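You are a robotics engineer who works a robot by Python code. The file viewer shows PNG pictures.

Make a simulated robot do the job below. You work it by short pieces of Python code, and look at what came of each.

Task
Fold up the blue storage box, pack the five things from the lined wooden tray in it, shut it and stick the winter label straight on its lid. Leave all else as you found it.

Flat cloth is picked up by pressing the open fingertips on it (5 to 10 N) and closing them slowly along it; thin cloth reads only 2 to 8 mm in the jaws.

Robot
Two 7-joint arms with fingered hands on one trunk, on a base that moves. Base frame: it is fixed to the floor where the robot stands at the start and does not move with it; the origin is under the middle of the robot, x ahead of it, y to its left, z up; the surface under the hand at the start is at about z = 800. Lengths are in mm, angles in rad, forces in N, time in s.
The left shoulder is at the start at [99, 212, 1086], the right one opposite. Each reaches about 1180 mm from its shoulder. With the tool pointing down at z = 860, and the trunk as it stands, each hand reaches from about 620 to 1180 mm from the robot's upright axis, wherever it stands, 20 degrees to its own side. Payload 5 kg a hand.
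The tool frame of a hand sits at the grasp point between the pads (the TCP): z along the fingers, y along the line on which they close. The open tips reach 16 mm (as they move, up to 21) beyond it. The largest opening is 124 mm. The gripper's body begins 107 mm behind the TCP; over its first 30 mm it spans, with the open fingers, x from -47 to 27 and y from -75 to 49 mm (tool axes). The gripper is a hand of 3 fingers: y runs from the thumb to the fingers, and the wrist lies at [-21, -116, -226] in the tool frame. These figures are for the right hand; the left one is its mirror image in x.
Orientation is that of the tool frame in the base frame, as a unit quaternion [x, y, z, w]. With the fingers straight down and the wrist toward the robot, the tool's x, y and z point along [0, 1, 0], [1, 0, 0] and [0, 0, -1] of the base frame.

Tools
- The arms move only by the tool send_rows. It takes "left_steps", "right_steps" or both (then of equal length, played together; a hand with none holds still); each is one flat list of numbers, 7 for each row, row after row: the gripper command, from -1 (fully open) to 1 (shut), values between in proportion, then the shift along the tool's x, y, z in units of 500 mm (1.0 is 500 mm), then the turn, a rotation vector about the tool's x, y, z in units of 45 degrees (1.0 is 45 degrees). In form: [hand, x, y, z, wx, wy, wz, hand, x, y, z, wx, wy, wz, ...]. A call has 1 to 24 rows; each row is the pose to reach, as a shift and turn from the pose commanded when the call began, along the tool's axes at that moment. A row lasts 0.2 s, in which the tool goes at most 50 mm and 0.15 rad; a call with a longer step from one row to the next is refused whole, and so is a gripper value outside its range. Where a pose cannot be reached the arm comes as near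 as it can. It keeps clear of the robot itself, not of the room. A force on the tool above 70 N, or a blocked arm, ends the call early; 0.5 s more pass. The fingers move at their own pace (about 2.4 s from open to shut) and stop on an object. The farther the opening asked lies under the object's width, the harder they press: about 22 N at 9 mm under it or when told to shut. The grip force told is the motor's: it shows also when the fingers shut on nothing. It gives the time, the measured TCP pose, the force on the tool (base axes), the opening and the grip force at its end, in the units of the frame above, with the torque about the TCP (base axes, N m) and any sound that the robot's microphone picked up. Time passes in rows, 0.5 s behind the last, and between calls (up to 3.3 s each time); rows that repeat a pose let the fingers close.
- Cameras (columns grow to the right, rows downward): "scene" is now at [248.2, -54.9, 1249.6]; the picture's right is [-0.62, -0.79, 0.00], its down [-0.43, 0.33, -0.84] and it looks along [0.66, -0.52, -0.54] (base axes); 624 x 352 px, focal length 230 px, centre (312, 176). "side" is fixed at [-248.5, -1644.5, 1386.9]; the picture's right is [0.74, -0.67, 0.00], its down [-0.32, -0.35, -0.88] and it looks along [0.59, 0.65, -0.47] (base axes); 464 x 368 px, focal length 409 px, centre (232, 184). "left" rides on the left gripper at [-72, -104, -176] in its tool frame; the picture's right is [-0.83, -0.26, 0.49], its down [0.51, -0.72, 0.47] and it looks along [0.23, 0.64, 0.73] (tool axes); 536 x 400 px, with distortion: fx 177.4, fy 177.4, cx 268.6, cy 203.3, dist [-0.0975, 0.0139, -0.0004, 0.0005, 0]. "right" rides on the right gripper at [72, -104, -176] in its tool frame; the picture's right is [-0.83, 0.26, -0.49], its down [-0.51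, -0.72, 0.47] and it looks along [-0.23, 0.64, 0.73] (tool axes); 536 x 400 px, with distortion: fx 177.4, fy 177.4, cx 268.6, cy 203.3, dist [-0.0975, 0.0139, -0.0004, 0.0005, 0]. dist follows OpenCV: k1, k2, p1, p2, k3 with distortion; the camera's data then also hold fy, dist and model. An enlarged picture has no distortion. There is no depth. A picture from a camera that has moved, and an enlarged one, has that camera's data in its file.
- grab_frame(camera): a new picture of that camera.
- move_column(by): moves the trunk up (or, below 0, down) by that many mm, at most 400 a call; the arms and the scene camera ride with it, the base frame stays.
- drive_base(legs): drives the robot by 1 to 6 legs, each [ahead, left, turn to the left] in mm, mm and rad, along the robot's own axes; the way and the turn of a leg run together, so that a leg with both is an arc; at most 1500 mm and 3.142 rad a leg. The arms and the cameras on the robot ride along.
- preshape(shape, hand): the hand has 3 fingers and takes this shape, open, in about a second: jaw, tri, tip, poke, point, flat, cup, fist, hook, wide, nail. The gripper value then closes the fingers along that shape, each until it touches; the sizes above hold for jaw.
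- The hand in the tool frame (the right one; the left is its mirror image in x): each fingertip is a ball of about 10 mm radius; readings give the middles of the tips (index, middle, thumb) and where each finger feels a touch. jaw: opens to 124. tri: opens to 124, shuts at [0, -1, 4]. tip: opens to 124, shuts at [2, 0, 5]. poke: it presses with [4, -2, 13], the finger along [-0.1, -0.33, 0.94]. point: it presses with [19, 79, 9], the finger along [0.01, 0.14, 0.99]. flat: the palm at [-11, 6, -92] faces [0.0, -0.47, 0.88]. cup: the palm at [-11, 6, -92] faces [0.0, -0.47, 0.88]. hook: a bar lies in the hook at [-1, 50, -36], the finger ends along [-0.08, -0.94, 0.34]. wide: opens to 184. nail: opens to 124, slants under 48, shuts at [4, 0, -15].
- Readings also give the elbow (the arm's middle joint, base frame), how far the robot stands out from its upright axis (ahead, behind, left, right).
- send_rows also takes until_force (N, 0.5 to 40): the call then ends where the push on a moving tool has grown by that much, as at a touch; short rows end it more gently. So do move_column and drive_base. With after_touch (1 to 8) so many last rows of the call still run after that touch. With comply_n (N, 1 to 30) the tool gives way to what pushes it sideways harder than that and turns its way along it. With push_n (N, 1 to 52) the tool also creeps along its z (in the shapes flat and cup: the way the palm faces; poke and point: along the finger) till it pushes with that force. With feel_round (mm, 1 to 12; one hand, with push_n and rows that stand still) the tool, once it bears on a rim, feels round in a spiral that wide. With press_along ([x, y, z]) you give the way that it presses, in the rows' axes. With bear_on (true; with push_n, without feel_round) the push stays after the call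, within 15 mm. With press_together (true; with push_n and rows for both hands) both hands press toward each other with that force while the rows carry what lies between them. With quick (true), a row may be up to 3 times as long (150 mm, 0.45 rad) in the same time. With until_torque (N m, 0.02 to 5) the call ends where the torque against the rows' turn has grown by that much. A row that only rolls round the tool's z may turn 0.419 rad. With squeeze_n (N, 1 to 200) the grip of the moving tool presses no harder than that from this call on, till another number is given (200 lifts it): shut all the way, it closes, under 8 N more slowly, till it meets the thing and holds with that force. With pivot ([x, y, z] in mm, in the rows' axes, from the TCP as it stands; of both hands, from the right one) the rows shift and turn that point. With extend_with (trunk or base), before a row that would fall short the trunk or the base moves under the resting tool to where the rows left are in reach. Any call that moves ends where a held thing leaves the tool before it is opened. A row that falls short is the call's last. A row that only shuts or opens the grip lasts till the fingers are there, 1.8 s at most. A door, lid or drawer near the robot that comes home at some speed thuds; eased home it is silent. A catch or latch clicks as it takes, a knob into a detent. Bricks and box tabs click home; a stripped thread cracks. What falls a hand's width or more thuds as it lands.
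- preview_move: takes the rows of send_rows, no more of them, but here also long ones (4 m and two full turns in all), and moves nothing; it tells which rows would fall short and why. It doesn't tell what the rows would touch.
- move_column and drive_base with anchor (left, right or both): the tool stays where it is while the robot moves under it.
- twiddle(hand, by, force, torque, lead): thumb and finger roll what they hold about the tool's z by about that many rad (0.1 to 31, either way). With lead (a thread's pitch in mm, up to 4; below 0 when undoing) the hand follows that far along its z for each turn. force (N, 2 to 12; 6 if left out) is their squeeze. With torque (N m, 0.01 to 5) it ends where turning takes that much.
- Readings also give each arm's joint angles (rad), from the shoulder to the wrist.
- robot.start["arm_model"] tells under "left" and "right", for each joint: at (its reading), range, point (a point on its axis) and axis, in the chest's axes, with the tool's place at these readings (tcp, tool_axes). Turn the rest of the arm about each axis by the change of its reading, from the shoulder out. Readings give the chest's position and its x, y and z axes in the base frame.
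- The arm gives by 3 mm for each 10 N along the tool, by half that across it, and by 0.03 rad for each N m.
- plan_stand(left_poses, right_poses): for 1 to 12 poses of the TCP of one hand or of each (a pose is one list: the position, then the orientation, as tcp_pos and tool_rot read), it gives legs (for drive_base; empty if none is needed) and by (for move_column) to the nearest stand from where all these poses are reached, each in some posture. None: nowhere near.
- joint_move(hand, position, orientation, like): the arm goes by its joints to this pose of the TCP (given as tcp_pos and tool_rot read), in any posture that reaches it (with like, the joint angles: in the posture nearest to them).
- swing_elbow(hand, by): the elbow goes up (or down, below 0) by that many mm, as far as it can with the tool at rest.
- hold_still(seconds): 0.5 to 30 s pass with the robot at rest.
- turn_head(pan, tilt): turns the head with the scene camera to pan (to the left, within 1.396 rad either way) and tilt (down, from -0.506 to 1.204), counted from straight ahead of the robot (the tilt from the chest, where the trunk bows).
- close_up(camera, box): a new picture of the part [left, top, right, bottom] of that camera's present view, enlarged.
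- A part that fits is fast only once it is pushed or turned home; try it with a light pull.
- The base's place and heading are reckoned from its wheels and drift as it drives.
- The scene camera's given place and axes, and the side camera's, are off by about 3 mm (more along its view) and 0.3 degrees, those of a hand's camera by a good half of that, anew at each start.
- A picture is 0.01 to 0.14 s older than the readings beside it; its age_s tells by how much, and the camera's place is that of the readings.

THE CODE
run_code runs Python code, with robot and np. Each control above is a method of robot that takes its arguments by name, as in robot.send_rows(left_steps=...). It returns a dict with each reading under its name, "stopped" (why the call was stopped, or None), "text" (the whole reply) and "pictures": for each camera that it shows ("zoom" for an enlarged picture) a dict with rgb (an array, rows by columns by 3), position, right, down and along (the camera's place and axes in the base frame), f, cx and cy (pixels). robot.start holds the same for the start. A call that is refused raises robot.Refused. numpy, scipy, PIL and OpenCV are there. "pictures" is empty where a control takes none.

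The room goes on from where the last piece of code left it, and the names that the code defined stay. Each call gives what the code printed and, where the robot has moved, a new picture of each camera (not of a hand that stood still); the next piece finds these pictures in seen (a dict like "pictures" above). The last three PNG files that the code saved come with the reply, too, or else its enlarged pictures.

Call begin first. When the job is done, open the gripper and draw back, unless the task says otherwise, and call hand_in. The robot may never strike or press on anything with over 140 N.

Request:
begin()

```text
The code runs in /workdir/runs/start0.
time_s: 0.0
left_tcp_pos: [674.2, -3.2, 1030.2]
left_tool_rot: [0.707, 0.707, 0.001, 0.0]
left_ft_force: [0.6, 0.0, -0.2]
left_torque: [-0.01, 0.0, 0.01]
left_grip_width: 123.7
left_grip_force: 0.0
left_shape: jaw
left_fingertips: [[-9.9, 71.6, 4.2], [17.1, 71.7, 4.7], [0.1, -71.7, 2.1]]
left_joint angles: [2.023, 0.459, -0.967, 2.084, 0.963, -2.011, 1.257]
left_elbow: [538.1, 399.2, 1024.5]
right_tcp_pos: [492.7, -670.2, 1050.9]
right_tool_rot: [0.707, 0.707, 0.001, 0.0]
right_ft_force: [-0.4, 0.6, 0.2]
right_torque: [-0.01, 0.01, 0.03]
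right_grip_width: 123.6
right_grip_force: 0.0
right_shape: jaw
right_fingertips: [[8.5, 71.0, 4.2], [-16.2, 71.0, 5.6], [0.0, -71.9, 2.3]]
right_joint angles: [0.88, 2.56, -0.817, 1.923, -0.126, 0.532, 2.29]
right_elbow: [26.3, -495.6, 1467.1]
trunk travel left (down, up): [-275.0, 288.0]
robot x, y, heading: [0.2, 1.1, 0.001]
stands out: [770.0, 297.0, 486.0, 760.0]
chest position: [82.5, 0.3, 1097.8]
chest axes: [[0.8074, 0.0, -0.59], [0.0, 1.0, 0.0], [0.59, 0.0, 0.8074]]
head pan, tilt: [-0.663, 0.572]
at 0 s; pictures: scene, right, left, side
```

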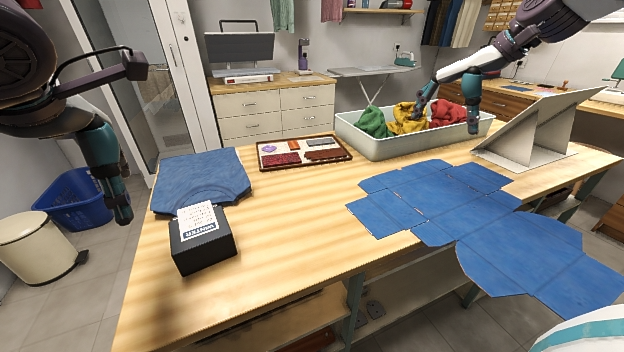

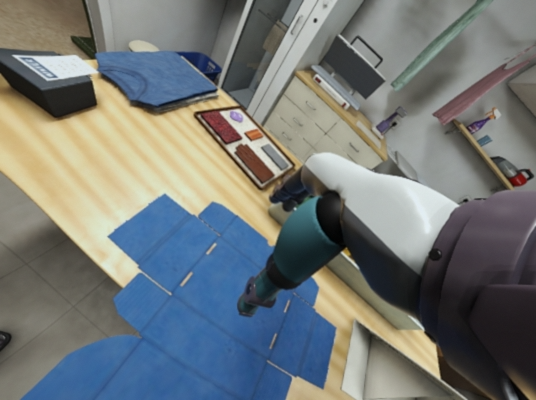

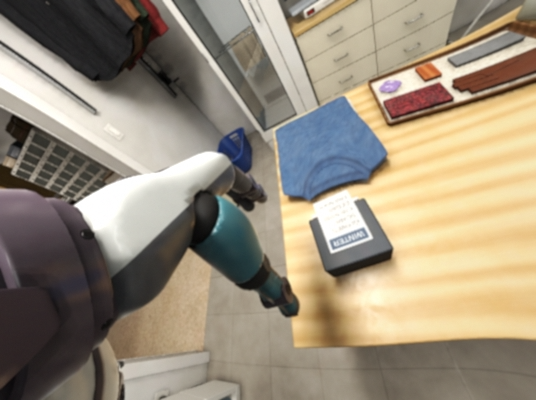

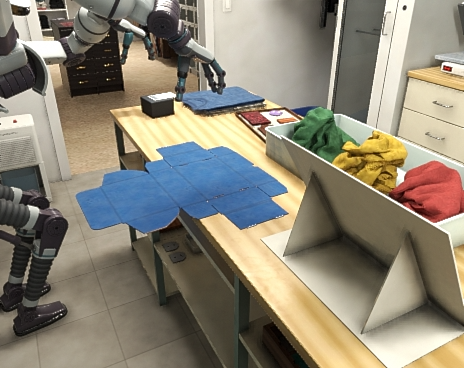

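```python
import numpy as np, cv2
from PIL import Image
print(robot.start.keys())
print(robot.start['arm_model'])
a=robot.close_up(camera='scene',box=[330,140,624,352])
print(a['text'])
b=robot.close_up(camera='side',box=[60,120,310,250])
c=robot.close_up(camera='scene',box=[240,115,370,185])
for k,v in a['pictures'].items(): print(k,{kk:(vv if kk!='rgb' else vv.shape) for kk,vv in v.items()})
```

```text
dict_keys(['stopped', 'text', 'time_s', 'left_tcp_pos', 'left_tool_rot', 'left_ft_force', 'left_torque', 'left_grip_width', 'left_grip_force', 'left_shape', 'left_fingertips', 'left_joint angles', 'left_elbow', 'right_tcp_pos', 'right_tool_rot', 'right_ft_force', 'right_torque', 'right_grip_width', 'right_grip_force', 'right_shape', 'right_fingertips', 'right_joint angles', 'right_elbow', 'trunk travel left (down, up)', 'robot x, y, heading', 'stands out', 'chest position', 'chest axes', 'head pan, tilt', 'pictures', 'arm_model'])
{'left': {'at': [2.02214, 0.45902, -0.96744, 2.08427, 0.96342, -2.0101, 1.25611], 'range': [[-1.15192, 2.96706], [-0.40143, 2.56563], [-2.56563, 2.56563], [0.03491, 2.51327], [-2.86234, 2.86234], [-2.00713, 2.00713], [-3.00197, 3.00197]], 'point': [[20.0, 127.9, 0.0], [20.0, 211.7, 0.0], [135.8, 275.3, 56.1], [408.8, 397.2, 211.1], [389.5, 276.4, 290.4], [291.6, 17.9, 407.9], [344.3, 17.9, 392.0]], 'axis': [[0.0, -1.0, 0.0], [-0.4361, 0.0, 0.8999], [-0.8067, -0.443, -0.391], [0.5854, -0.5086, -0.6314], [0.3258, 0.8607, -0.3913], [-0.2755, -0.3095, -0.9101], [-0.9571, -0.0001, 0.2898]], 'slides': [False, False, False, False, False, False, False], 'tcp': [518.2, -3.4, 294.2], 'tool_axes': [[-0.0001, 1.0, 0.0], [0.8074, 0.0001, 0.59], [0.59, 0.0001, -0.8074]]}, 'right': {'at': [0.88034, 2.56005, -0.81699, 1.92283, -0.12654, 0.53285, 2.29057], 'range':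 [[-1.15192, 2.96706], [-0.40143, 2.56563], [-2.56563, 2.56563], [0.03491, 2.51327], [-2.86234, 2.86234], [-2.00713, 2.00713], [-3.00197, 3.00197]], 'point': [[20.0, -128.0, 0.0], [20.0, -211.7, 0.0], [-72.5, -290.6, 76.4], [-261.5, -496.4, 264.4], [-143.8, -576.5, 295.9], [132.8, -691.4, 317.6], [185.5, -691.4, 301.8]], 'axis': [[0.0, -1.0, 0.0], [-0.6369, 0.0, -0.771], [-0.6442, -0.5494, 0.5322], [0.1745, 0.5718, 0.8016], [0.9211, -0.3825, 0.0723], [0.217, 0.6588, 0.7203], [0.9576, -0.0004, -0.2882]], 'slides': [False, False, False, False, False, False, False], 'tcp': [359.5, -670.1, 204.2], 'tool_axes': [[0.0005, 1.0, 0.0004], [0.8064, -0.0006, 0.5913], [0.5913, 0.0, -0.8064]]}}
1.66 times; it has an f, cx and cy of its own
zoom {'position': array([ 248.2,  -54.9, 1249.6]), 'right': array([-0.6154, -0.7882,  0.    ]), 'down': array([-0.4268,  0.3332, -0.8408]), 'along': array([ 0.6627, -0.5174, -0.5414]), 'f': 382.8, 'cx': 106.0, 'cy': 59.8, 'age_s': 0.127, 'rgb': (352, 624, 3)}
at 0 s; pictures: 002_zoom.png, 003_zoom.png, 004_zoom.png
```

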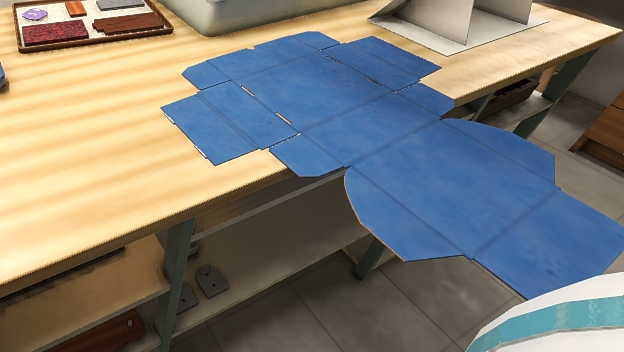

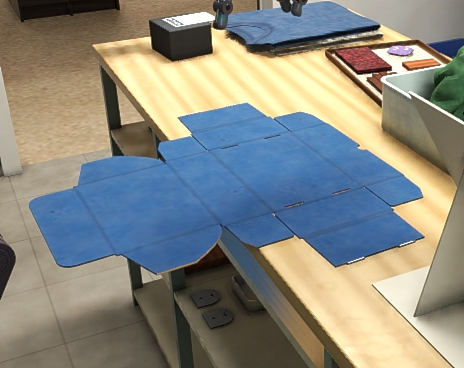

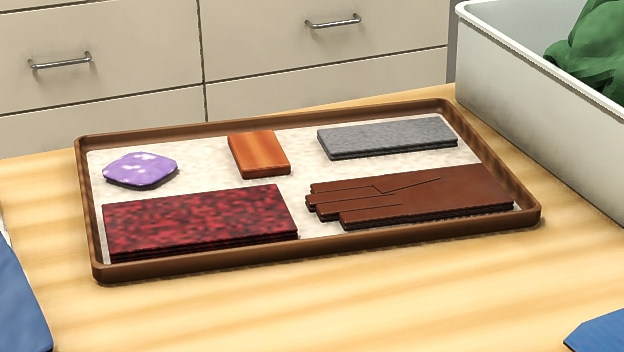

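```python
from scipy.spatial.transform import Rotation as Rot
def proj(p,P):
    P=np.asarray(P,float); d=P-p['position']
    x=d@p['right']; y=d@p['down']; z=d@p['along']
    z=np.where(z<1e-3,1e-3,z)
    xn,yn=x/z,y/z
    if 'dist' in p and p['dist'] is not None:
        k1,k2,p1,p2,k3=p['dist']; r2=xn*xn+yn*yn
        f=1+k1*r2+k2*r2**2+k3*r2**3
        xd=xn*f+2*p1*xn*yn+p2*(r2+2*xn*xn); yd=yn*f+p1*(r2+2*yn*yn)+2*p2*xn*yn
        xn,yn=xd,yd
    return np.stack([p['f']*xn+p['cx'],p.get('fy',p['f'])*yn+p['cy']],-1)
def ray(p,u,v):
    if 'dist' in p and p['dist'] is not None:
        K=np.array([[p['f'],0,p['cx']],[0,p.get('fy',p['f']),p['cy']],[0,0,1]])
        q=cv2.undistortPointsIter(np.array([[[u,v]]],float),K,np.array(p['dist'],float),None,None,(3,100,1e-8))[0,0]
        xn,yn=q
    else: xn,yn=(u-p['cx'])/p['f'],(v-p['cy'])/p['f']
    d=p['along']+xn*p['right']+yn*p['down']
    return d/np.linalg.norm(d)
def hit(p,u,v,z=800):
    d=ray(p,u,v); t=(z-p['position'][2])/d[2]
    return p['position']+t*d
def tri(obs):
    A=np.zeros((3,3));b=np.zeros(3)
    for p,u,v in obs:
        d=ray(p,u,v);M=np.eye(3)-np.outer(d,d);A+=M;b+=M@p['position']
    X=np.linalg.solve(A,b)
    return X,[np.round(proj(p,X)-[u,v],1) for p,u,v in obs]
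def ortho(p,xr,yr,z=800,s=1.5,grid=50,name=None):
    # up = +x, left = +y
    W=int((yr[1]-yr[0])*s);H=int((xr[1]-xr[0])*s)
    ys=yr[1]-np.arange(W)/s; xs=xr[1]-np.arange(H)/s
    X,Y=np.meshgrid(xs,ys,indexing='ij')
    uv=proj(p,np.stack([X,Y,np.full_like(X,z)],-1)).astype(np.float32)
    im=cv2.remap(np.ascontiguousarray(p['rgb']),uv[...,0],uv[...,1],cv2.INTER_CUBIC)
    if grid:
        for x in np.arange(np.ceil(xr[0]/grid)*grid,xr[1],grid):
            r=int((xr[1]-x)*s); cv2.line(im,(0,r),(14,r),(255,0,0),1); cv2.putText(im,str(int(x)),(16,r+4),0,0.4,(255,0,0),1)
            for y in np.arange(np.ceil(yr[0]/grid)*grid,yr[1],grid):
                c=int((yr[1]-y)*s); cv2.circle(im,(c,r),1,(255,0,0),-1)
        for y in np.arange(np.ceil(yr[0]/grid)*grid,yr[1],grid):
            c=int((yr[1]-y)*s); cv2.line(im,(c,0),(c,10),(255,0,0),1); cv2.putText(im,str(int(y)),(c-16,22),0,0.4,(255,0,0),1)
    if name: Image.fromarray(im).save(name)
    return im
r=robot.turn_head(pan=-1.1,tilt=0.6)
print(r['text'])
g=robot.grab_frame(camera='scene')['pictures']['scene']
print({k:v for k,v in g.items() if k!='rgb'})
ortho(g,(50,800),(-1050,-350),name='o1.png',s=1.3)
ortho(b['pictures']['zoom'],(50,800),(-1050,-350),name='o2.png',s=1.3)
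```

```text
time_s: 1.3
left_tcp_pos: [674.2, -3.2, 1030.2]
left_tool_rot: [0.707, 0.707, 0.001, 0.0]
left_ft_force: [-0.3, -0.6, 0.0]
left_torque: [0.01, 0.0, -0.01]
left_grip_width: 123.7
left_grip_force: 0.0
left_shape: jaw
left_fingertips: [[-9.9, 71.6, 4.2], [17.1, 71.7, 4.7], [0.1, -71.7, 2.1]]
left_joint angles: [2.023, 0.459, -0.967, 2.084, 0.963, -2.011, 1.257]
left_elbow: [538.1, 399.2, 1024.5]
right_tcp_pos: [492.7, -670.2, 1050.9]
right_tool_rot: [0.707, 0.707, 0.001, 0.0]
right_ft_force: [0.6, -0.5, 1.1]
right_torque: [0.01, 0.0, 0.04]
right_grip_width: 123.9
right_grip_force: 0.1
right_shape: jaw
right_fingertips: [[8.5, 71.0, 4.2], [-16.2, 71.0, 5.6], [0.0, -71.9, 2.3]]
right_joint angles: [0.88, 2.56, -0.817, 1.923, -0.126, 0.532, 2.29]
right_elbow: [26.3, -495.6, 1467.1]
trunk travel left (down, up): [-275.0, 288.0]
robot x, y, heading: [0.2, 1.1, 0.001]
stands out: [770.0, 297.0, 486.0, 760.0]
chest position: [82.5, 0.3, 1097.8]
chest axes: [[0.8074, 0.0, -0.59], [0.0, 1.0, 0.0], [0.59, 0.0, 0.8074]]
head pan, tilt: [-1.098, 0.599]
{'position': array([ 218.2,  -78.7, 1247.2]), 'right': array([-0.8902, -0.4557,  0.    ]), 'down': array([-0.257 ,  0.502 , -0.8258]), 'along': array([ 0.3763, -0.7351, -0.5639]), 'f': 230.5, 'cx': 312.0, 'cy': 176.0, 'age_s': 0.121}
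at 1 s; pictures: scene, side, o1.png, o2.png
```

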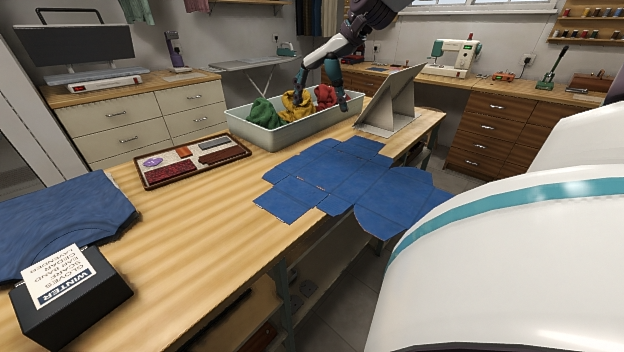

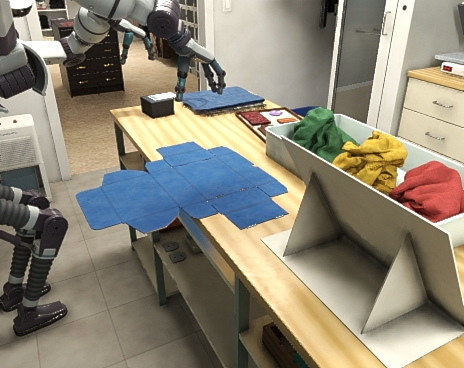

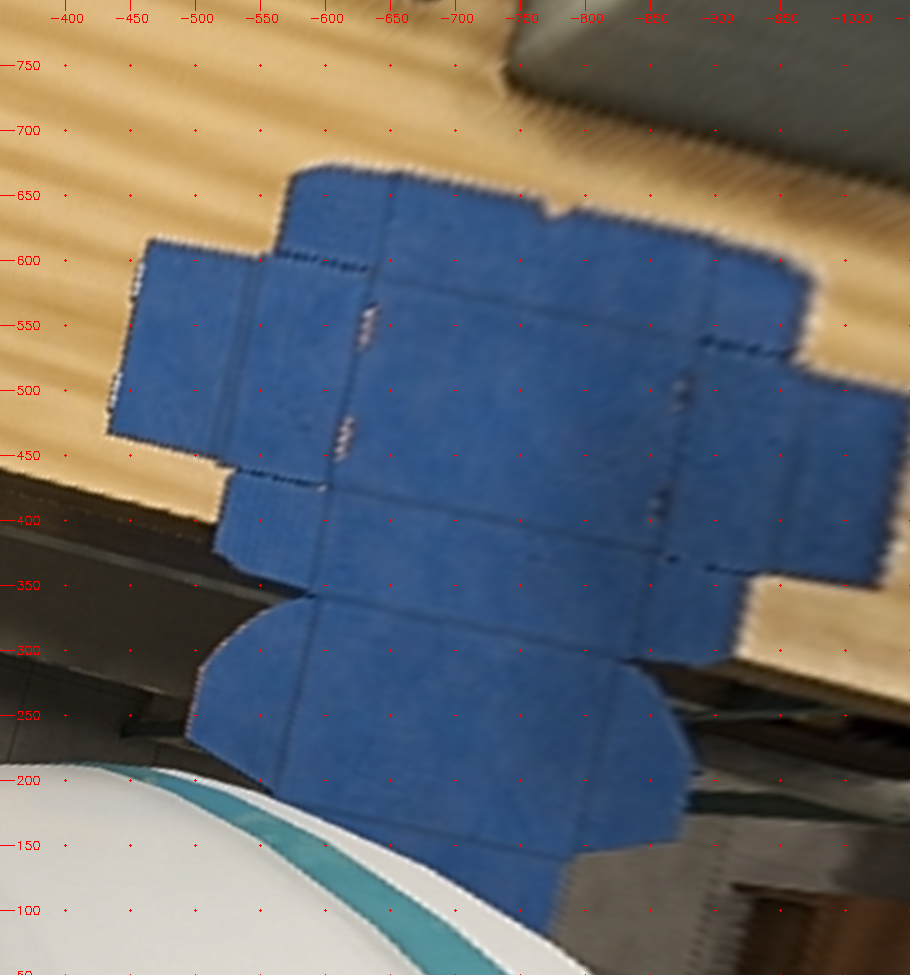

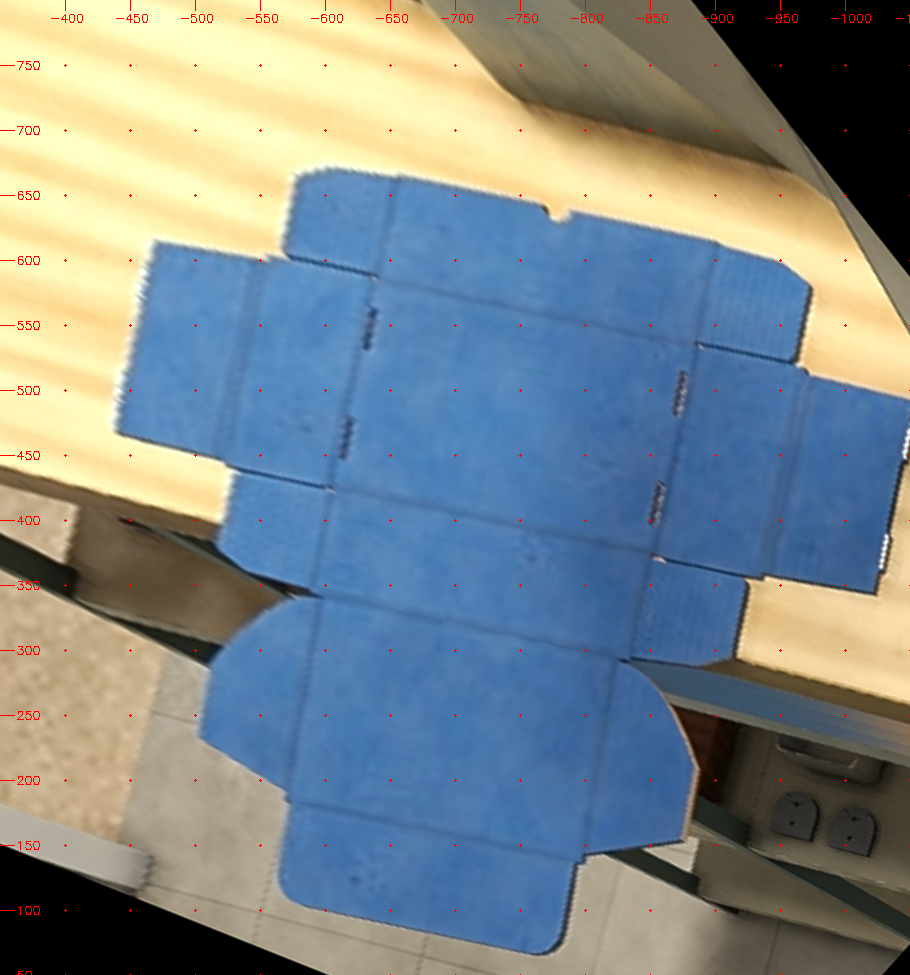

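```python
S0=robot.start['pictures']
ortho(S0['scene'],(0,1400),(-1600,200),name='o1.png',s=0.6,grid=100)
z=robot.close_up(camera='scene',box=[0,230,140,330])['pictures']['zoom']
Image.fromarray(z['rgb']).save('o2.png')
z=robot.close_up(camera='scene',box=[310,40,470,150])['pictures']['zoom']
Image.fromarray(z['rgb']).save('o3.png')
```

```text
at 1 s; pictures: o1.png, o2.png, o3.png
```

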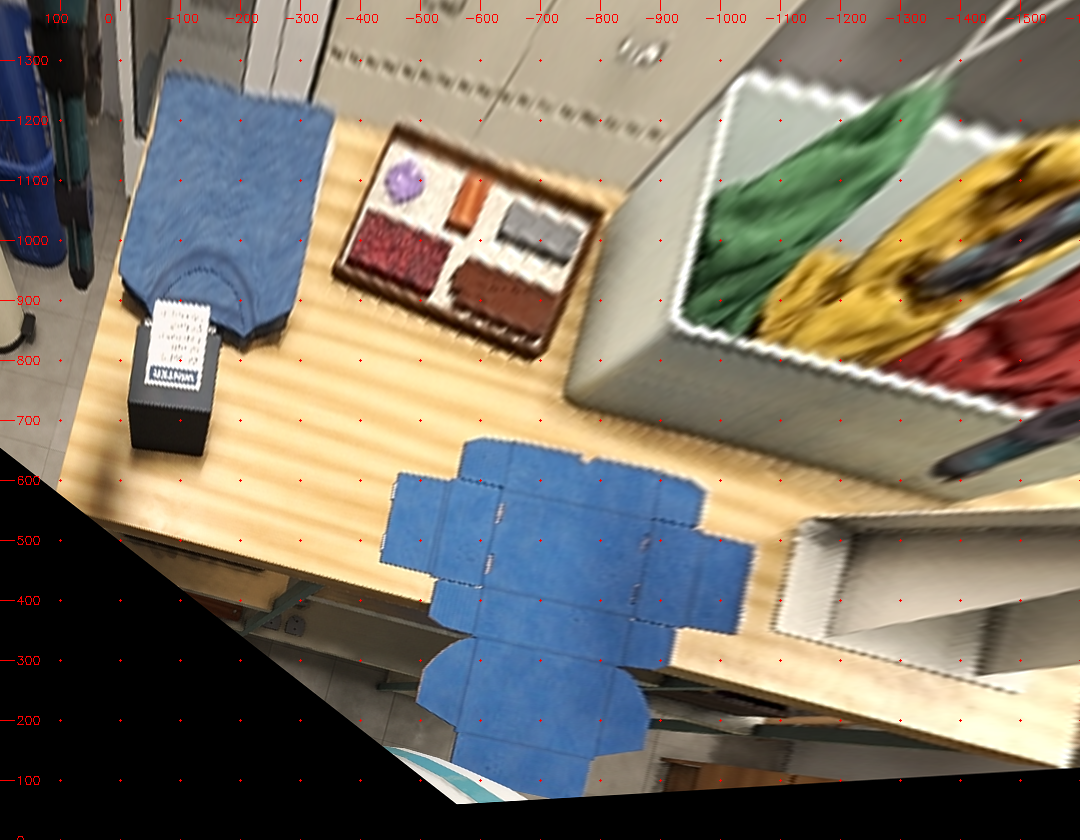

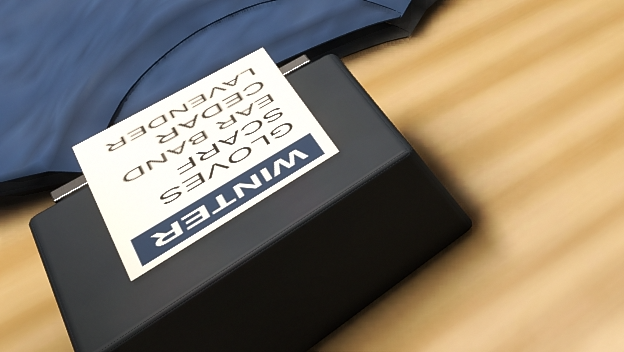

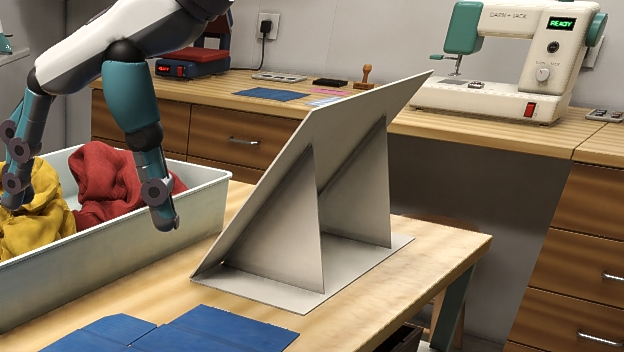

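```python
from scipy.spatial.transform import Slerp
ST={}
def upd(r):
    for k,v in r.items():
        if k not in('pictures','text'): ST[k]=v
    return r
upd(r)
def pose(h): return np.array(ST[h+'_tcp_pos'],float), Rot.from_quat(ST[h+'_tool_rot']).as_matrix()
def brief(r=None,hs=('left','right')):
    if r is not None and r.get('stopped'): print('STOPPED:',r['stopped'])
    if r is not None:
        for l in r['text'].split('\n'):
            k=l.split(':')[0]
            if k not in r and not l.startswith('at '): print('  #',l)
        for k in r:
            if any(s in k for s in('sound','touch','mean','short','heard')): print('  ',k,r[k])
    for h in hs:
        print(h[0].upper(),np.round(ST[h+'_tcp_pos'],1),'F',ST[h+'_ft_force'],'w',ST[h+'_grip_width'],'gf',ST[h+'_grip_force'])
r=upd(robot.drive_base(legs=[[-330,0,0],[0,-560,0],[0,0,-0.2]]))
print(r['text'])
r=upd(robot.turn_head(pan=0,tilt=0.75))
```

```text
time_s: 5.7
left_tcp_pos: [603.7, -4.5, 1030.3]
left_tool_rot: [0.708, 0.706, 0.001, 0.0]
left_ft_force: [0.4, -0.3, 0.0]
left_torque: [0.03, -0.06, -0.03]
left_grip_width: 123.7
left_grip_force: 0.0
left_shape: jaw
left_fingertips: [[-9.9, 71.6, 4.2], [17.1, 71.7, 4.7], [0.1, -71.7, 2.1]]
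left_joint angles: [2.023, 0.459, -0.967, 2.084, 0.963, -2.011, 1.257]
left_elbow: [468.2, 394.2, 1024.9]
right_tcp_pos: [421.5, -671.3, 1051.3]
right_tool_rot: [0.708, 0.707, 0.001, 0.0]
right_ft_force: [0.5, -0.3, -0.6]
right_torque: [-0.01, 0.02, 0.01]
right_grip_width: 123.9
right_grip_force: 0.0
right_shape: jaw
right_fingertips: [[8.5, 71.0, 4.2], [-16.2, 71.0, 5.6], [0.0, -71.9, 2.3]]
right_joint angles: [0.88, 2.56, -0.817, 1.923, -0.127, 0.532, 2.29]
right_elbow: [-43.5, -497.5, 1466.8]
trunk travel left (down, up): [-275.0, 288.0]
robot x, y, heading: [-69.5, 2.9, -0.001]
stands out: [770.0, 297.0, 486.0, 760.0]
chest position: [10.8, -0.2, 1098.2]
chest axes: [[0.8074, -0.0011, -0.59], [0.0014, 1.0, 0.0], [0.59, -0.0008, 0.8074]]
head pan, tilt: [-1.098, 0.599]
stops so far: 1
stopped in leg 1: the robot was blocked (the scanner: something stands in the base's way); the commanded pose is now the measured one
at 7 s; pictures: scene, right, left, side
```

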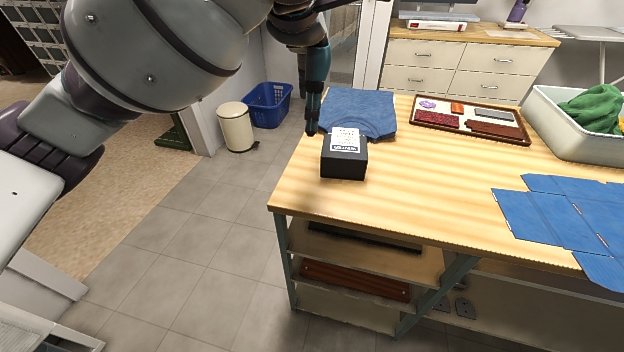

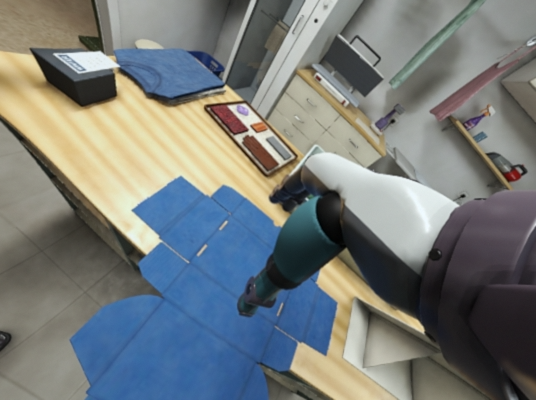

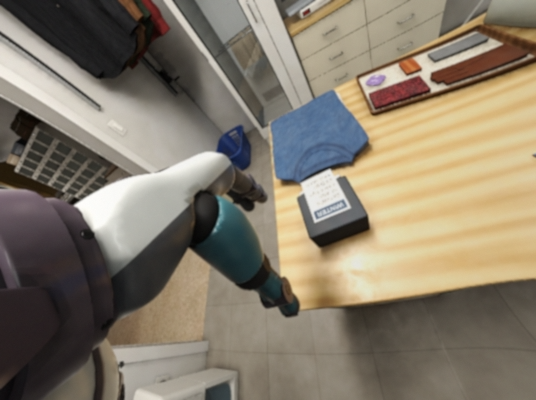

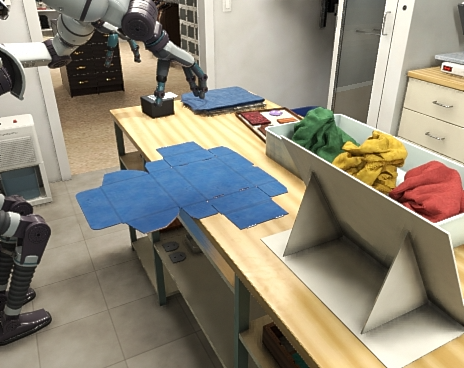

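```python
r=upd(robot.turn_head(pan=1.39,tilt=0.7))
g1=robot.grab_frame(camera='scene')['pictures']['scene']
r=upd(robot.turn_head(pan=-1.39,tilt=0.9))
g2=robot.grab_frame(camera='scene')['pictures']['scene']
Image.fromarray(np.vstack([g1['rgb'],g2['rgb']])).save('o1.png')
z=robot.close_up(camera='side',box=[0,60,200,368])['pictures']['zoom']
Image.fromarray(z['rgb']).save('o2.png')
```

```text
at 12 s; pictures: scene, side, o1.png, o2.png
```

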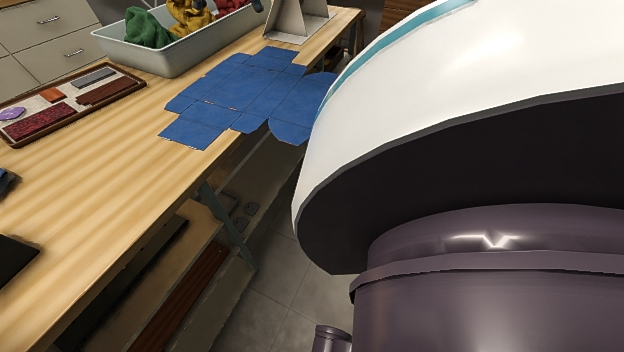

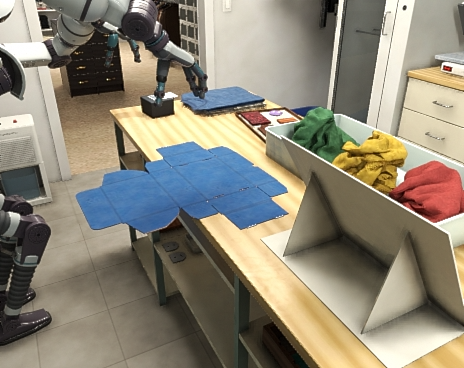

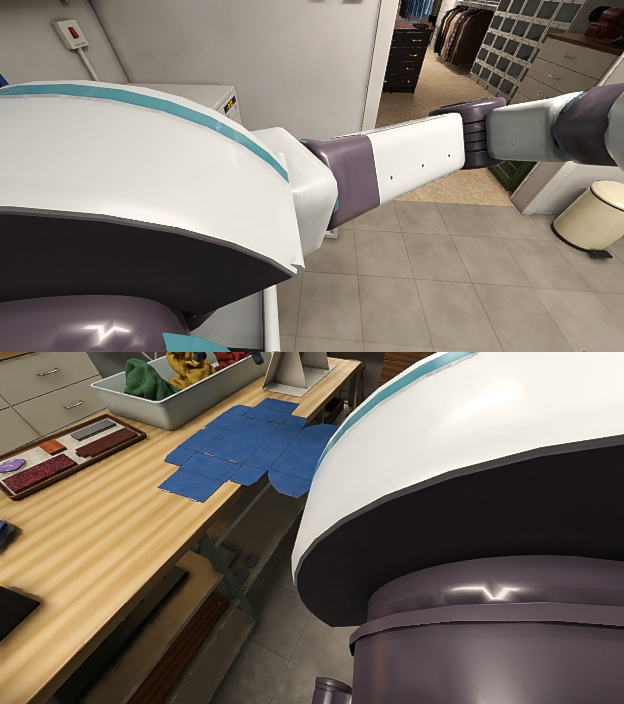

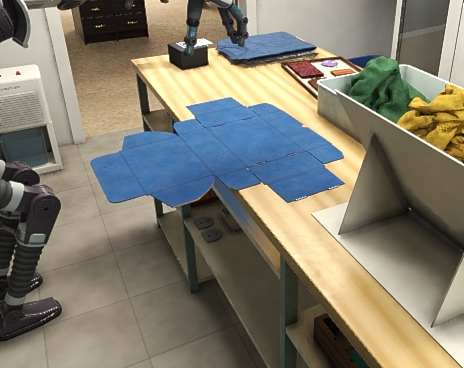

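```python
def Rz(a): return Rot.from_euler('z',a,degrees=True).as_matrix()
def Rx(a): return Rot.from_euler('x',a,degrees=True).as_matrix()
def Ry(a): return Rot.from_euler('y',a,degrees=True).as_matrix()
RD=np.array([[0,1,0],[1,0,0],[0,0,-1.]])  # columns: tool x,y,z
GR={'left':-1.0,'right':-1.0}
CMD={}
def sync(h=None):
    for hh in ([h] if h else ['left','right']): CMD[hh]=pose(hh)
sync()
def nsteps(p0,R0,p1,R1,mm,rad):
    a=Rot.from_matrix(R0.T@R1).magnitude()
    return max(1,int(np.ceil(max(np.linalg.norm(p1-p0)/mm,a/rad)-1e-6)))
def interp(p0,R0,p1,R1,n):
    rv=Rot.from_matrix(R0.T@R1).as_rotvec()
    return [(p0+(p1-p0)*t,R0@Rot.from_rotvec(rv*t).as_matrix()) for t in np.arange(1,n+1)/n]
def rows(h,seq,base=None):
    p0,R0=base or CMD[h]; out=[]
    for s in seq:
        p,R=s[0],s[1]; g=s[2] if len(s)>2 and s[2] is not None else GR[h]
        out+=[float(g)]+list(R0.T@(np.asarray(p,float)-p0)/500)+list(Rot.from_matrix(R0.T@R).as_rotvec()/(np.pi/4))
    return [float(x) for x in out]
def play(seqs,quiet=False,**kw):
    n=max(len(s) for s in seqs.values())
    seqs={h:list(s)+[s[-1]]*(n-len(s)) for h,s in seqs.items()}
    i=0
    while i<n:
        ch={h:s[i:i+24] for h,s in seqs.items()}
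        r=upd(robot.send_rows(**{h+'_steps':rows(h,s) for h,s in ch.items()},**kw))
        for h,s in ch.items():
            CMD[h]=(np.asarray(s[-1][0],float),s[-1][1])
            if len(s[-1])>2 and s[-1][2] is not None: GR[h]=s[-1][2]
        if r['stopped'] or 'push_n' in kw or 'comply_n' in kw:
            for h in ch: sync(h)
        if r['stopped']: break
        i+=24
    if not quiet: brief(r,tuple(seqs))
    return r
def path(h,wps,mm=40,rad=0.12):
    p0,R0=CMD[h]; seq=[]
    for w in wps:
        p1=p0 if w[0] is None else np.asarray(w[0],float); R1=R0 if (len(w)<2 or w[1] is None) else w[1]
        g=w[2] if len(w)>2 else None
        seq+=[(a,b_,g) for a,b_ in interp(p0,R0,p1,R1,nsteps(p0,R0,p1,R1,mm,rad))]
        p0,R0=p1,R1
    return seq
def go(h,p=None,R=None,g=None,mm=40,rad=0.12,**kw):
    return play({h:path(h,[(p,R,g)],mm,rad)},**kw)
AM=robot.start['arm_model']
def fk(h,q,chest=None):
    m=AM[h]; T=np.eye(4); pts=[];axs=[]
    for i in range(7):
        a=np.array(m['axis'][i]);a=a/np.linalg.norm(a);p=np.array(m['point'][i])
        pts.append(T[:3,:3]@p+T[:3,3]);axs.append(T[:3,:3]@a)
        Rr=Rot.from_rotvec(a*(q[i]-m['at'][i])).as_matrix()
        A=np.eye(4);A[:3,:3]=Rr;A[:3,3]=p-Rr@p;T=T@A
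    tcp=T[:3,:3]@np.array(m['tcp'])+T[:3,3];R=T[:3,:3]@np.array(m['tool_axes']).T
    cp,cR=chest or (np.array(ST['chest position']),np.array(ST['chest axes']).T)
    return cR@tcp+cp,cR@R,np.array(pts)@cR.T+cp,np.array(axs)@cR.T
for h in('left','right'):
    p,R,pts,_=fk(h,ST[h+'_joint angles']);print(np.round(p,1),np.round(R,2),np.round(pts))
p,R=CMD['right']
for Rt in [Rz(-60)@RD,Rz(-100)@RD,Rz(-140)@RD]:
    pv=robot.preview_move(right_steps=rows('right',[(p+[-200,-50,60],Rt)]));print(pv['text'])
```

```text
[ 603.    -4.2 1030.7] [[-0.  1.  0.]
 [ 1.  0. -0.]
 [-0.  0. -1.]] [[  27.  128. 1086.]
 [  27.  211. 1086.]
 [ 154.  275. 1063.]
 [ 466.  396. 1028.]
 [ 497.  276. 1103.]
 [ 487.   17. 1256.]
 [ 520.   17. 1212.]]
[ 420.7 -670.9 1050.8] [[ 0.  1.  0.]
 [ 1. -0. -0.]
 [-0.  0. -1.]] [[  27. -128. 1086.]
 [  27. -212. 1086.]
 [  -3. -291. 1203.]
 [ -45. -497. 1466.]
 [  69. -577. 1422.]
 [ 305. -692. 1276.]
 [ 338. -692. 1232.]]
right hand would fall short: row 1 (row 1: joint 2, 7 at its end (1 is at the shoulder); short by 152.0 mm and 0.75 rad; another posture of the arm reaches the last pose; with extend_with the robot looks for a place from which the rows are in reach)
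right fingertips at the last pose, as now bent (base frame): [[265.0, -778.0, 1107.0], [244.0, -791.0, 1106.0], [185.0, -658.0, 1109.0]]
right hand would fall short: row 1 (row 1: joint 2, 7 at its end (1 is at the shoulder); short by 177.0 mm and 1.449 rad; another posture of the arm reaches the last pose; with extend_with the robot looks for a place from which the rows are in reach)
right fingertips at the last pose, as now bent (base frame): [[218.0, -792.0, 1107.0], [193.0, -789.0, 1106.0], [234.0, -650.0, 1109.0]]
right hand would fall short: row 1 (row 1: joint 2, 7 at its end (1 is at the shoulder); short by 188.0 mm and 2.147 rad; another posture of the arm reaches the last pose; with extend_with the robot looks for a place from which the rows are in reach)
right fingertips at the last pose, as now bent (base frame): [[173.0, -773.0, 1107.0], [156.0, -755.0, 1106.0], [277.0, -674.0, 1109.0]]
at 12 s; pictures: scene, side
```

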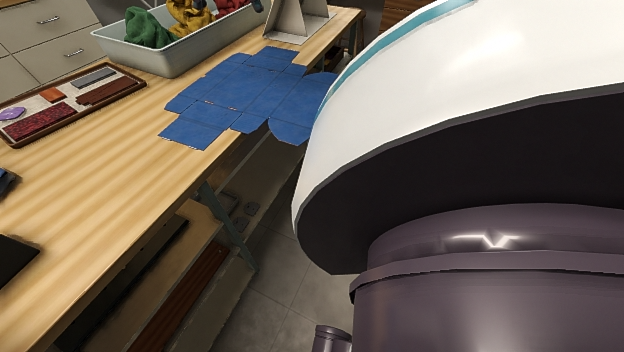

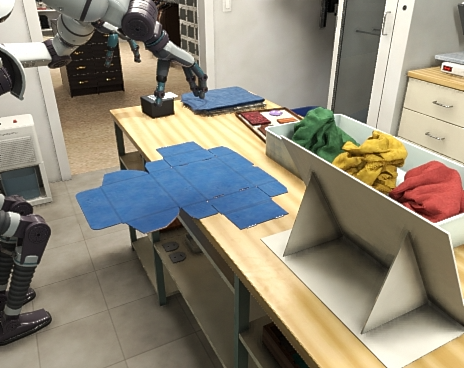

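```python
from scipy.optimize import least_squares
def ik(h,p,R,q0=None,chest=None,w=0.02,margin=0.03):
    q0=np.array(ST[h+'_joint angles'] if q0 is None else q0,float)
    lo,hi=np.array(AM[h]['range']).T; lo=lo+margin;hi=hi-margin
    q=np.clip(q0,lo,hi)
    for it in range(80):
        pp,RR,pts,axs=fk(h,q,chest)
        e=np.r_[(p-pp)/300,Rot.from_matrix(R@RR.T).as_rotvec()]
        if np.linalg.norm(e)<1e-3: break
        J=np.vstack([np.cross(axs,pp-pts).T/300,axs.T])
        free=np.ones(7,bool)
        for k in range(3):
            Jf=J*free
            dq=Jf.T@np.linalg.solve(Jf@Jf.T+w**2*np.eye(6),e)
            bad=((q<=lo+1e-6)&(dq<0))|((q>=hi-1e-6)&(dq>0))
            if not bad.any(): break
            free&=~bad
        m=np.abs(dq).max()
        if m>0.3: dq*=0.3/m
        q=np.clip(q+dq,lo,hi)
    return q,np.linalg.norm(e[:3])*300,np.linalg.norm(e[3:])
def mirror(q): return q
camdir=np.array([-0.23,0.64,0.73])
q0=np.array(ST['right_joint angles']);lo,hi=np.array(AM['right']['range']).T
want=np.array([-0.8,-0.15,-0.55]);want/=np.linalg.norm(want)
def res(q):
    p,R,pts,_=fk('right',q)
    return np.r_[R@camdir-want,(p-[250,-680,1200])/600,0.1*(q-q0)]
s=least_squares(res,np.clip(q0,lo+0.11,hi-0.11),bounds=(lo+0.1,hi-0.1));p,R,pts,_=fk('right',s.x)
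print(s.x.round(2),p.round(),(R@camdir).round(2),R.round(2),pts.round())
```

```text
[ 0.44  2.47 -0.62  1.55 -0.86  1.91  2.9 ] [ 231. -706. 1126.] [-0.78 -0.17 -0.59] [[ 0.21 -0.04 -0.98]
 [ 0.97 -0.15  0.21]
 [-0.15 -0.99  0.  ]] [[  27. -128. 1086.]
 [  27. -212. 1086.]
 [  48. -302. 1196.]
 [ 123. -528. 1434.]
 [ 232. -616. 1392.]
 [ 451. -756. 1243.]
 [ 407. -752. 1211.]]
at 12 s; pictures: none, as the robot has not moved
```

```python
def jm(h,p,R,like=None):
    kw={} if like is None else {'like':[float(x) for x in like]}
    r=upd(robot.joint_move(hand=h,position=[float(x) for x in p],orientation=[float(x) for x in Rot.from_matrix(R).as_quat()],**kw))
    sync(h);brief(r,(h,));print(ST[h+'_joint angles'],ST[h+'_elbow']);return r
jm('right',p,R,s.x)
g=robot.grab_frame(camera='right')['pictures']['right']
ortho(g,(-1500,500),(-2000,1000),z=0,s=0.35,grid=200,name='o1.png')
```

```text
R [ 231.4 -704.9 1126. ] F [0.3, -0.3, 0.1] w 124.0 gf 0.0
[0.429, 2.48, -0.632, 1.555, -0.855, 1.892, 2.892] [127.5, -523.4, 1436.3]
at 15 s; pictures: scene, right, side, o1.png
```

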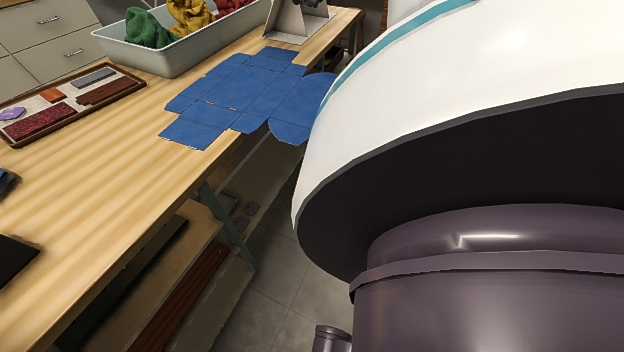

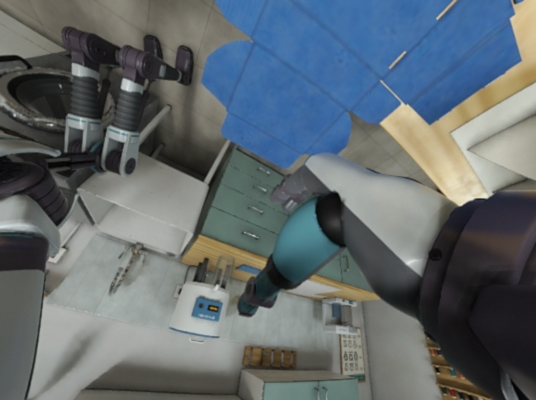

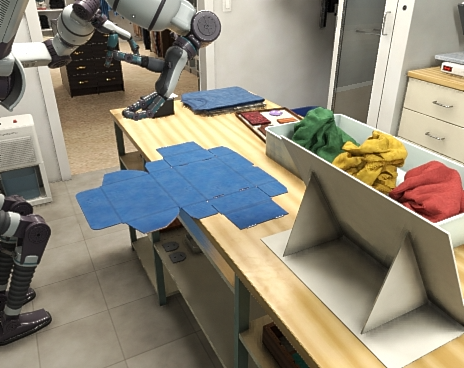

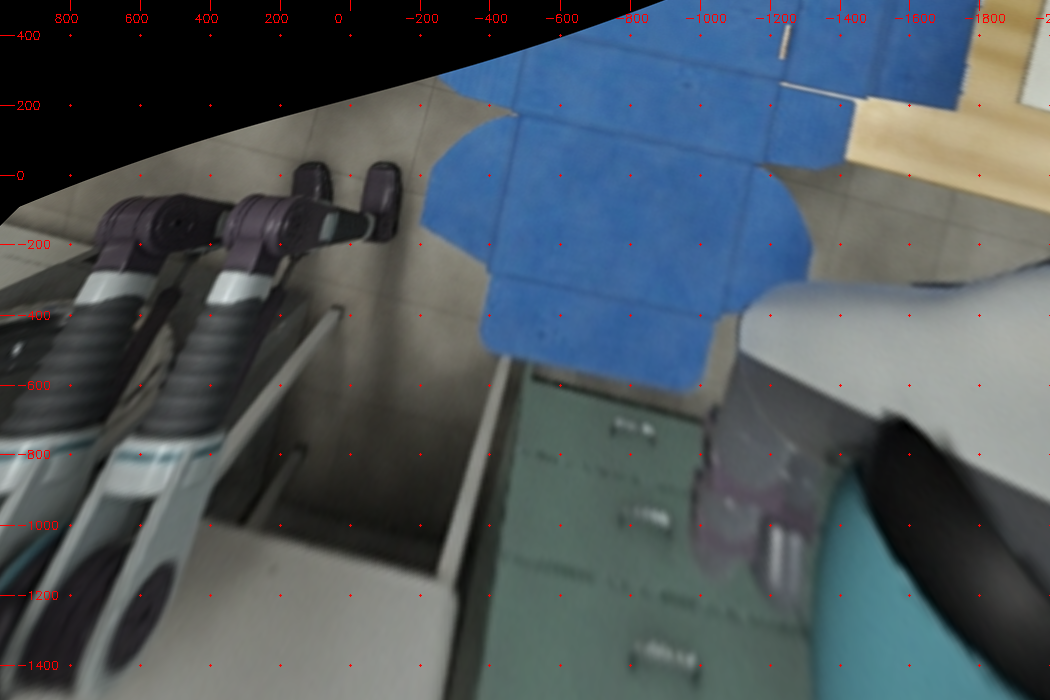

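```python
jm('right',np.array([520,-450,1120.]),RD,robot.start['right_joint angles'])
r=upd(robot.drive_base(legs=[[50,0,0]]));brief(r)
r=upd(robot.move_column(by=200));sync();print(r['text'])
```

```text
R [ 518.9 -450.  1119. ] F [-0.9, 1.1, 0.2] w 123.8 gf 0.1
[0.935, 1.991, 0.04, 2.089, 1.778, -1.105, 0.552] [0.8, -648.4, 1283.5]
L [ 653.7   -4.  1030.3] F [-0.7, -0.1, 0.4] w 123.7 gf 0.0
R [ 570.3 -450.2 1120.2] F [-0.2, -1.1, -0.6] w 123.8 gf 0.1
time_s: 24.9
left_tcp_pos: [654.9, -3.2, 1227.3]
left_tool_rot: [0.708, 0.706, 0.0, 0.0]
left_ft_force: [0.7, 0.9, 0.7]
left_torque: [0.0, 0.01, -0.02]
left_grip_width: 123.7
left_grip_force: 0.1
left_shape: jaw
left_fingertips: [[-9.9, 71.6, 4.2], [17.1, 71.7, 4.7], [0.1, -71.7, 2.1]]
left_joint angles: [1.751, 0.417, -0.908, 1.99, 0.881, -2.009, 1.141]
left_elbow: [481.8, 379.6, 1202.4]
right_tcp_pos: [572.1, -448.8, 1319.0]
right_tool_rot: [0.708, 0.706, -0.001, -0.002]
right_ft_force: [0.2, -0.3, -0.3]
right_torque: [0.0, -0.01, -0.01]
right_grip_width: 123.8
right_grip_force: 0.2
right_shape: jaw
right_fingertips: [[8.5, 71.0, 4.2], [-16.2, 71.0, 5.6], [0.0, -71.9, 2.3]]
right_joint angles: [0.497, 1.97, 0.236, 2.007, 1.752, -1.124, 0.553]
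right_elbow: [55.7, -647.8, 1478.4]
trunk travel left (down, up): [-475.0, 89.0]
robot x, y, heading: [-17.5, -1.4, -0.007]
stands out: [772.0, 260.0, 468.0, 743.0]
chest position: [23.3, 0.3, 1291.0]
chest axes: [[0.9189, -0.0013, -0.3944], [0.0014, 1.0, 0.0], [0.3944, -0.0006, 0.9189]]
head pan, tilt: [-1.389, 0.902]
stops so far: 1
at 25 s; pictures: scene, right, left, side
```

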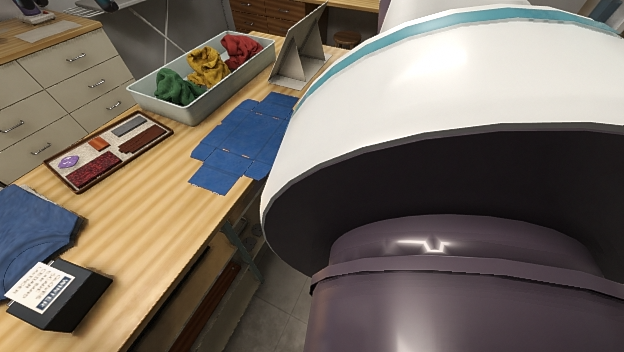

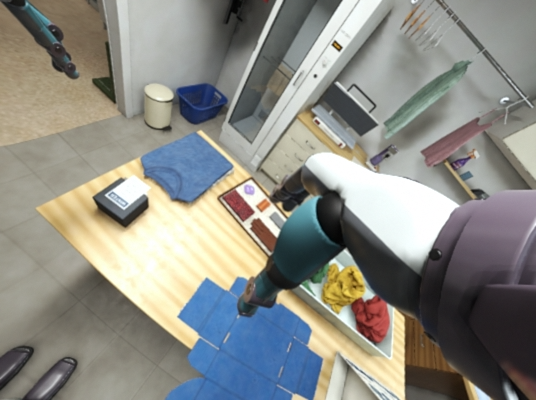

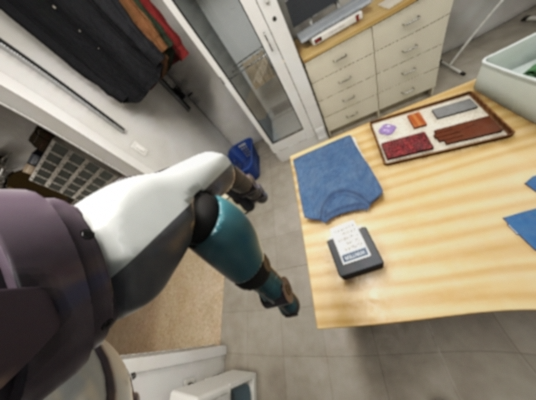

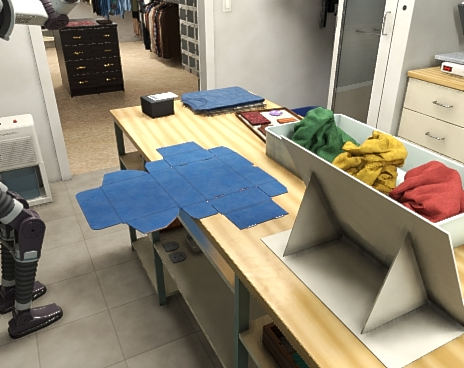

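```python
r=upd(robot.turn_head(pan=-0.2,tilt=0.75))
r=upd(robot.drive_base(legs=[[0,0,-0.237],[-15,-300,0]]));brief(r);sync()
print(ST['robot x, y, heading'],ST['stands out'])
```

```text
L [ 549.6 -450.7 1230. ] F [0.4, 0.1, -0.2] w 123.7 gf 0.1
R [ 365.1 -863.7 1320.6] F [-1.0, -0.6, -0.7] w 123.8 gf 0.1
[-102.0, -286.0, -0.234] [770.0, 260.0, 467.0, 743.0]
at 31 s; pictures: scene, right, left, side
```

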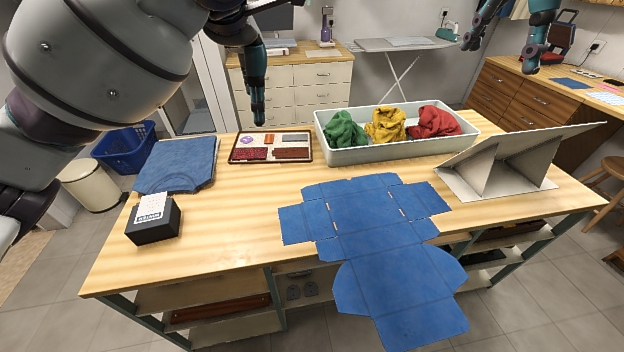

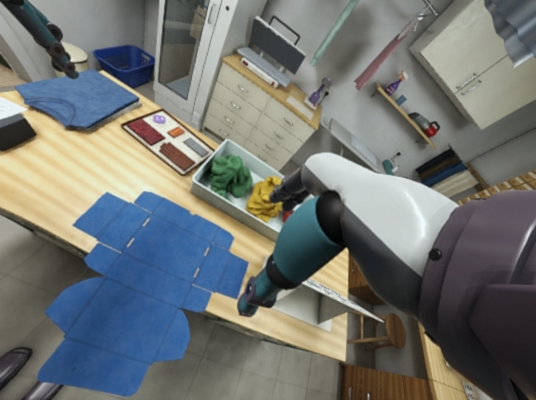

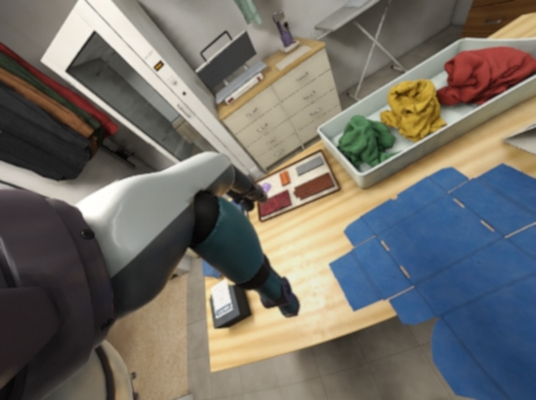

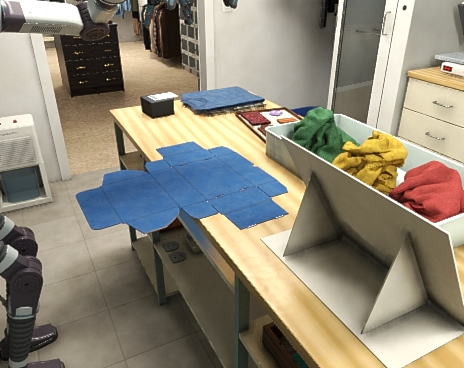

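```python
r=upd(robot.drive_base(legs=[[-35,-270,0]]));brief(r);sync()
print(ST['robot x, y, heading'],ST['stands out'])
r=upd(robot.turn_head(pan=0,tilt=0.55))
g=robot.grab_frame(camera='scene')['pictures']['scene']
z=robot.close_up(camera='scene',box=[190,120,440,352])['pictures']['zoom']
print(g['position'],g['along'])
```

```text
L [ 453.7 -699.7 1230.1] F [-0.2, 0.7, 0.8] w 123.7 gf 0.2
R [  269.3 -1112.9  1319.5] F [-0.5, 0.5, -0.4] w 123.8 gf 0.0
[-202.9, -537.7, -0.24] [770.0, 260.0, 469.0, 741.0]
[-2.0000e-01 -5.8870e+02  1.4632e+03] [ 0.8296 -0.1985 -0.5219]
at 36 s; pictures: scene, right, left, side, 036_zoom.png
```

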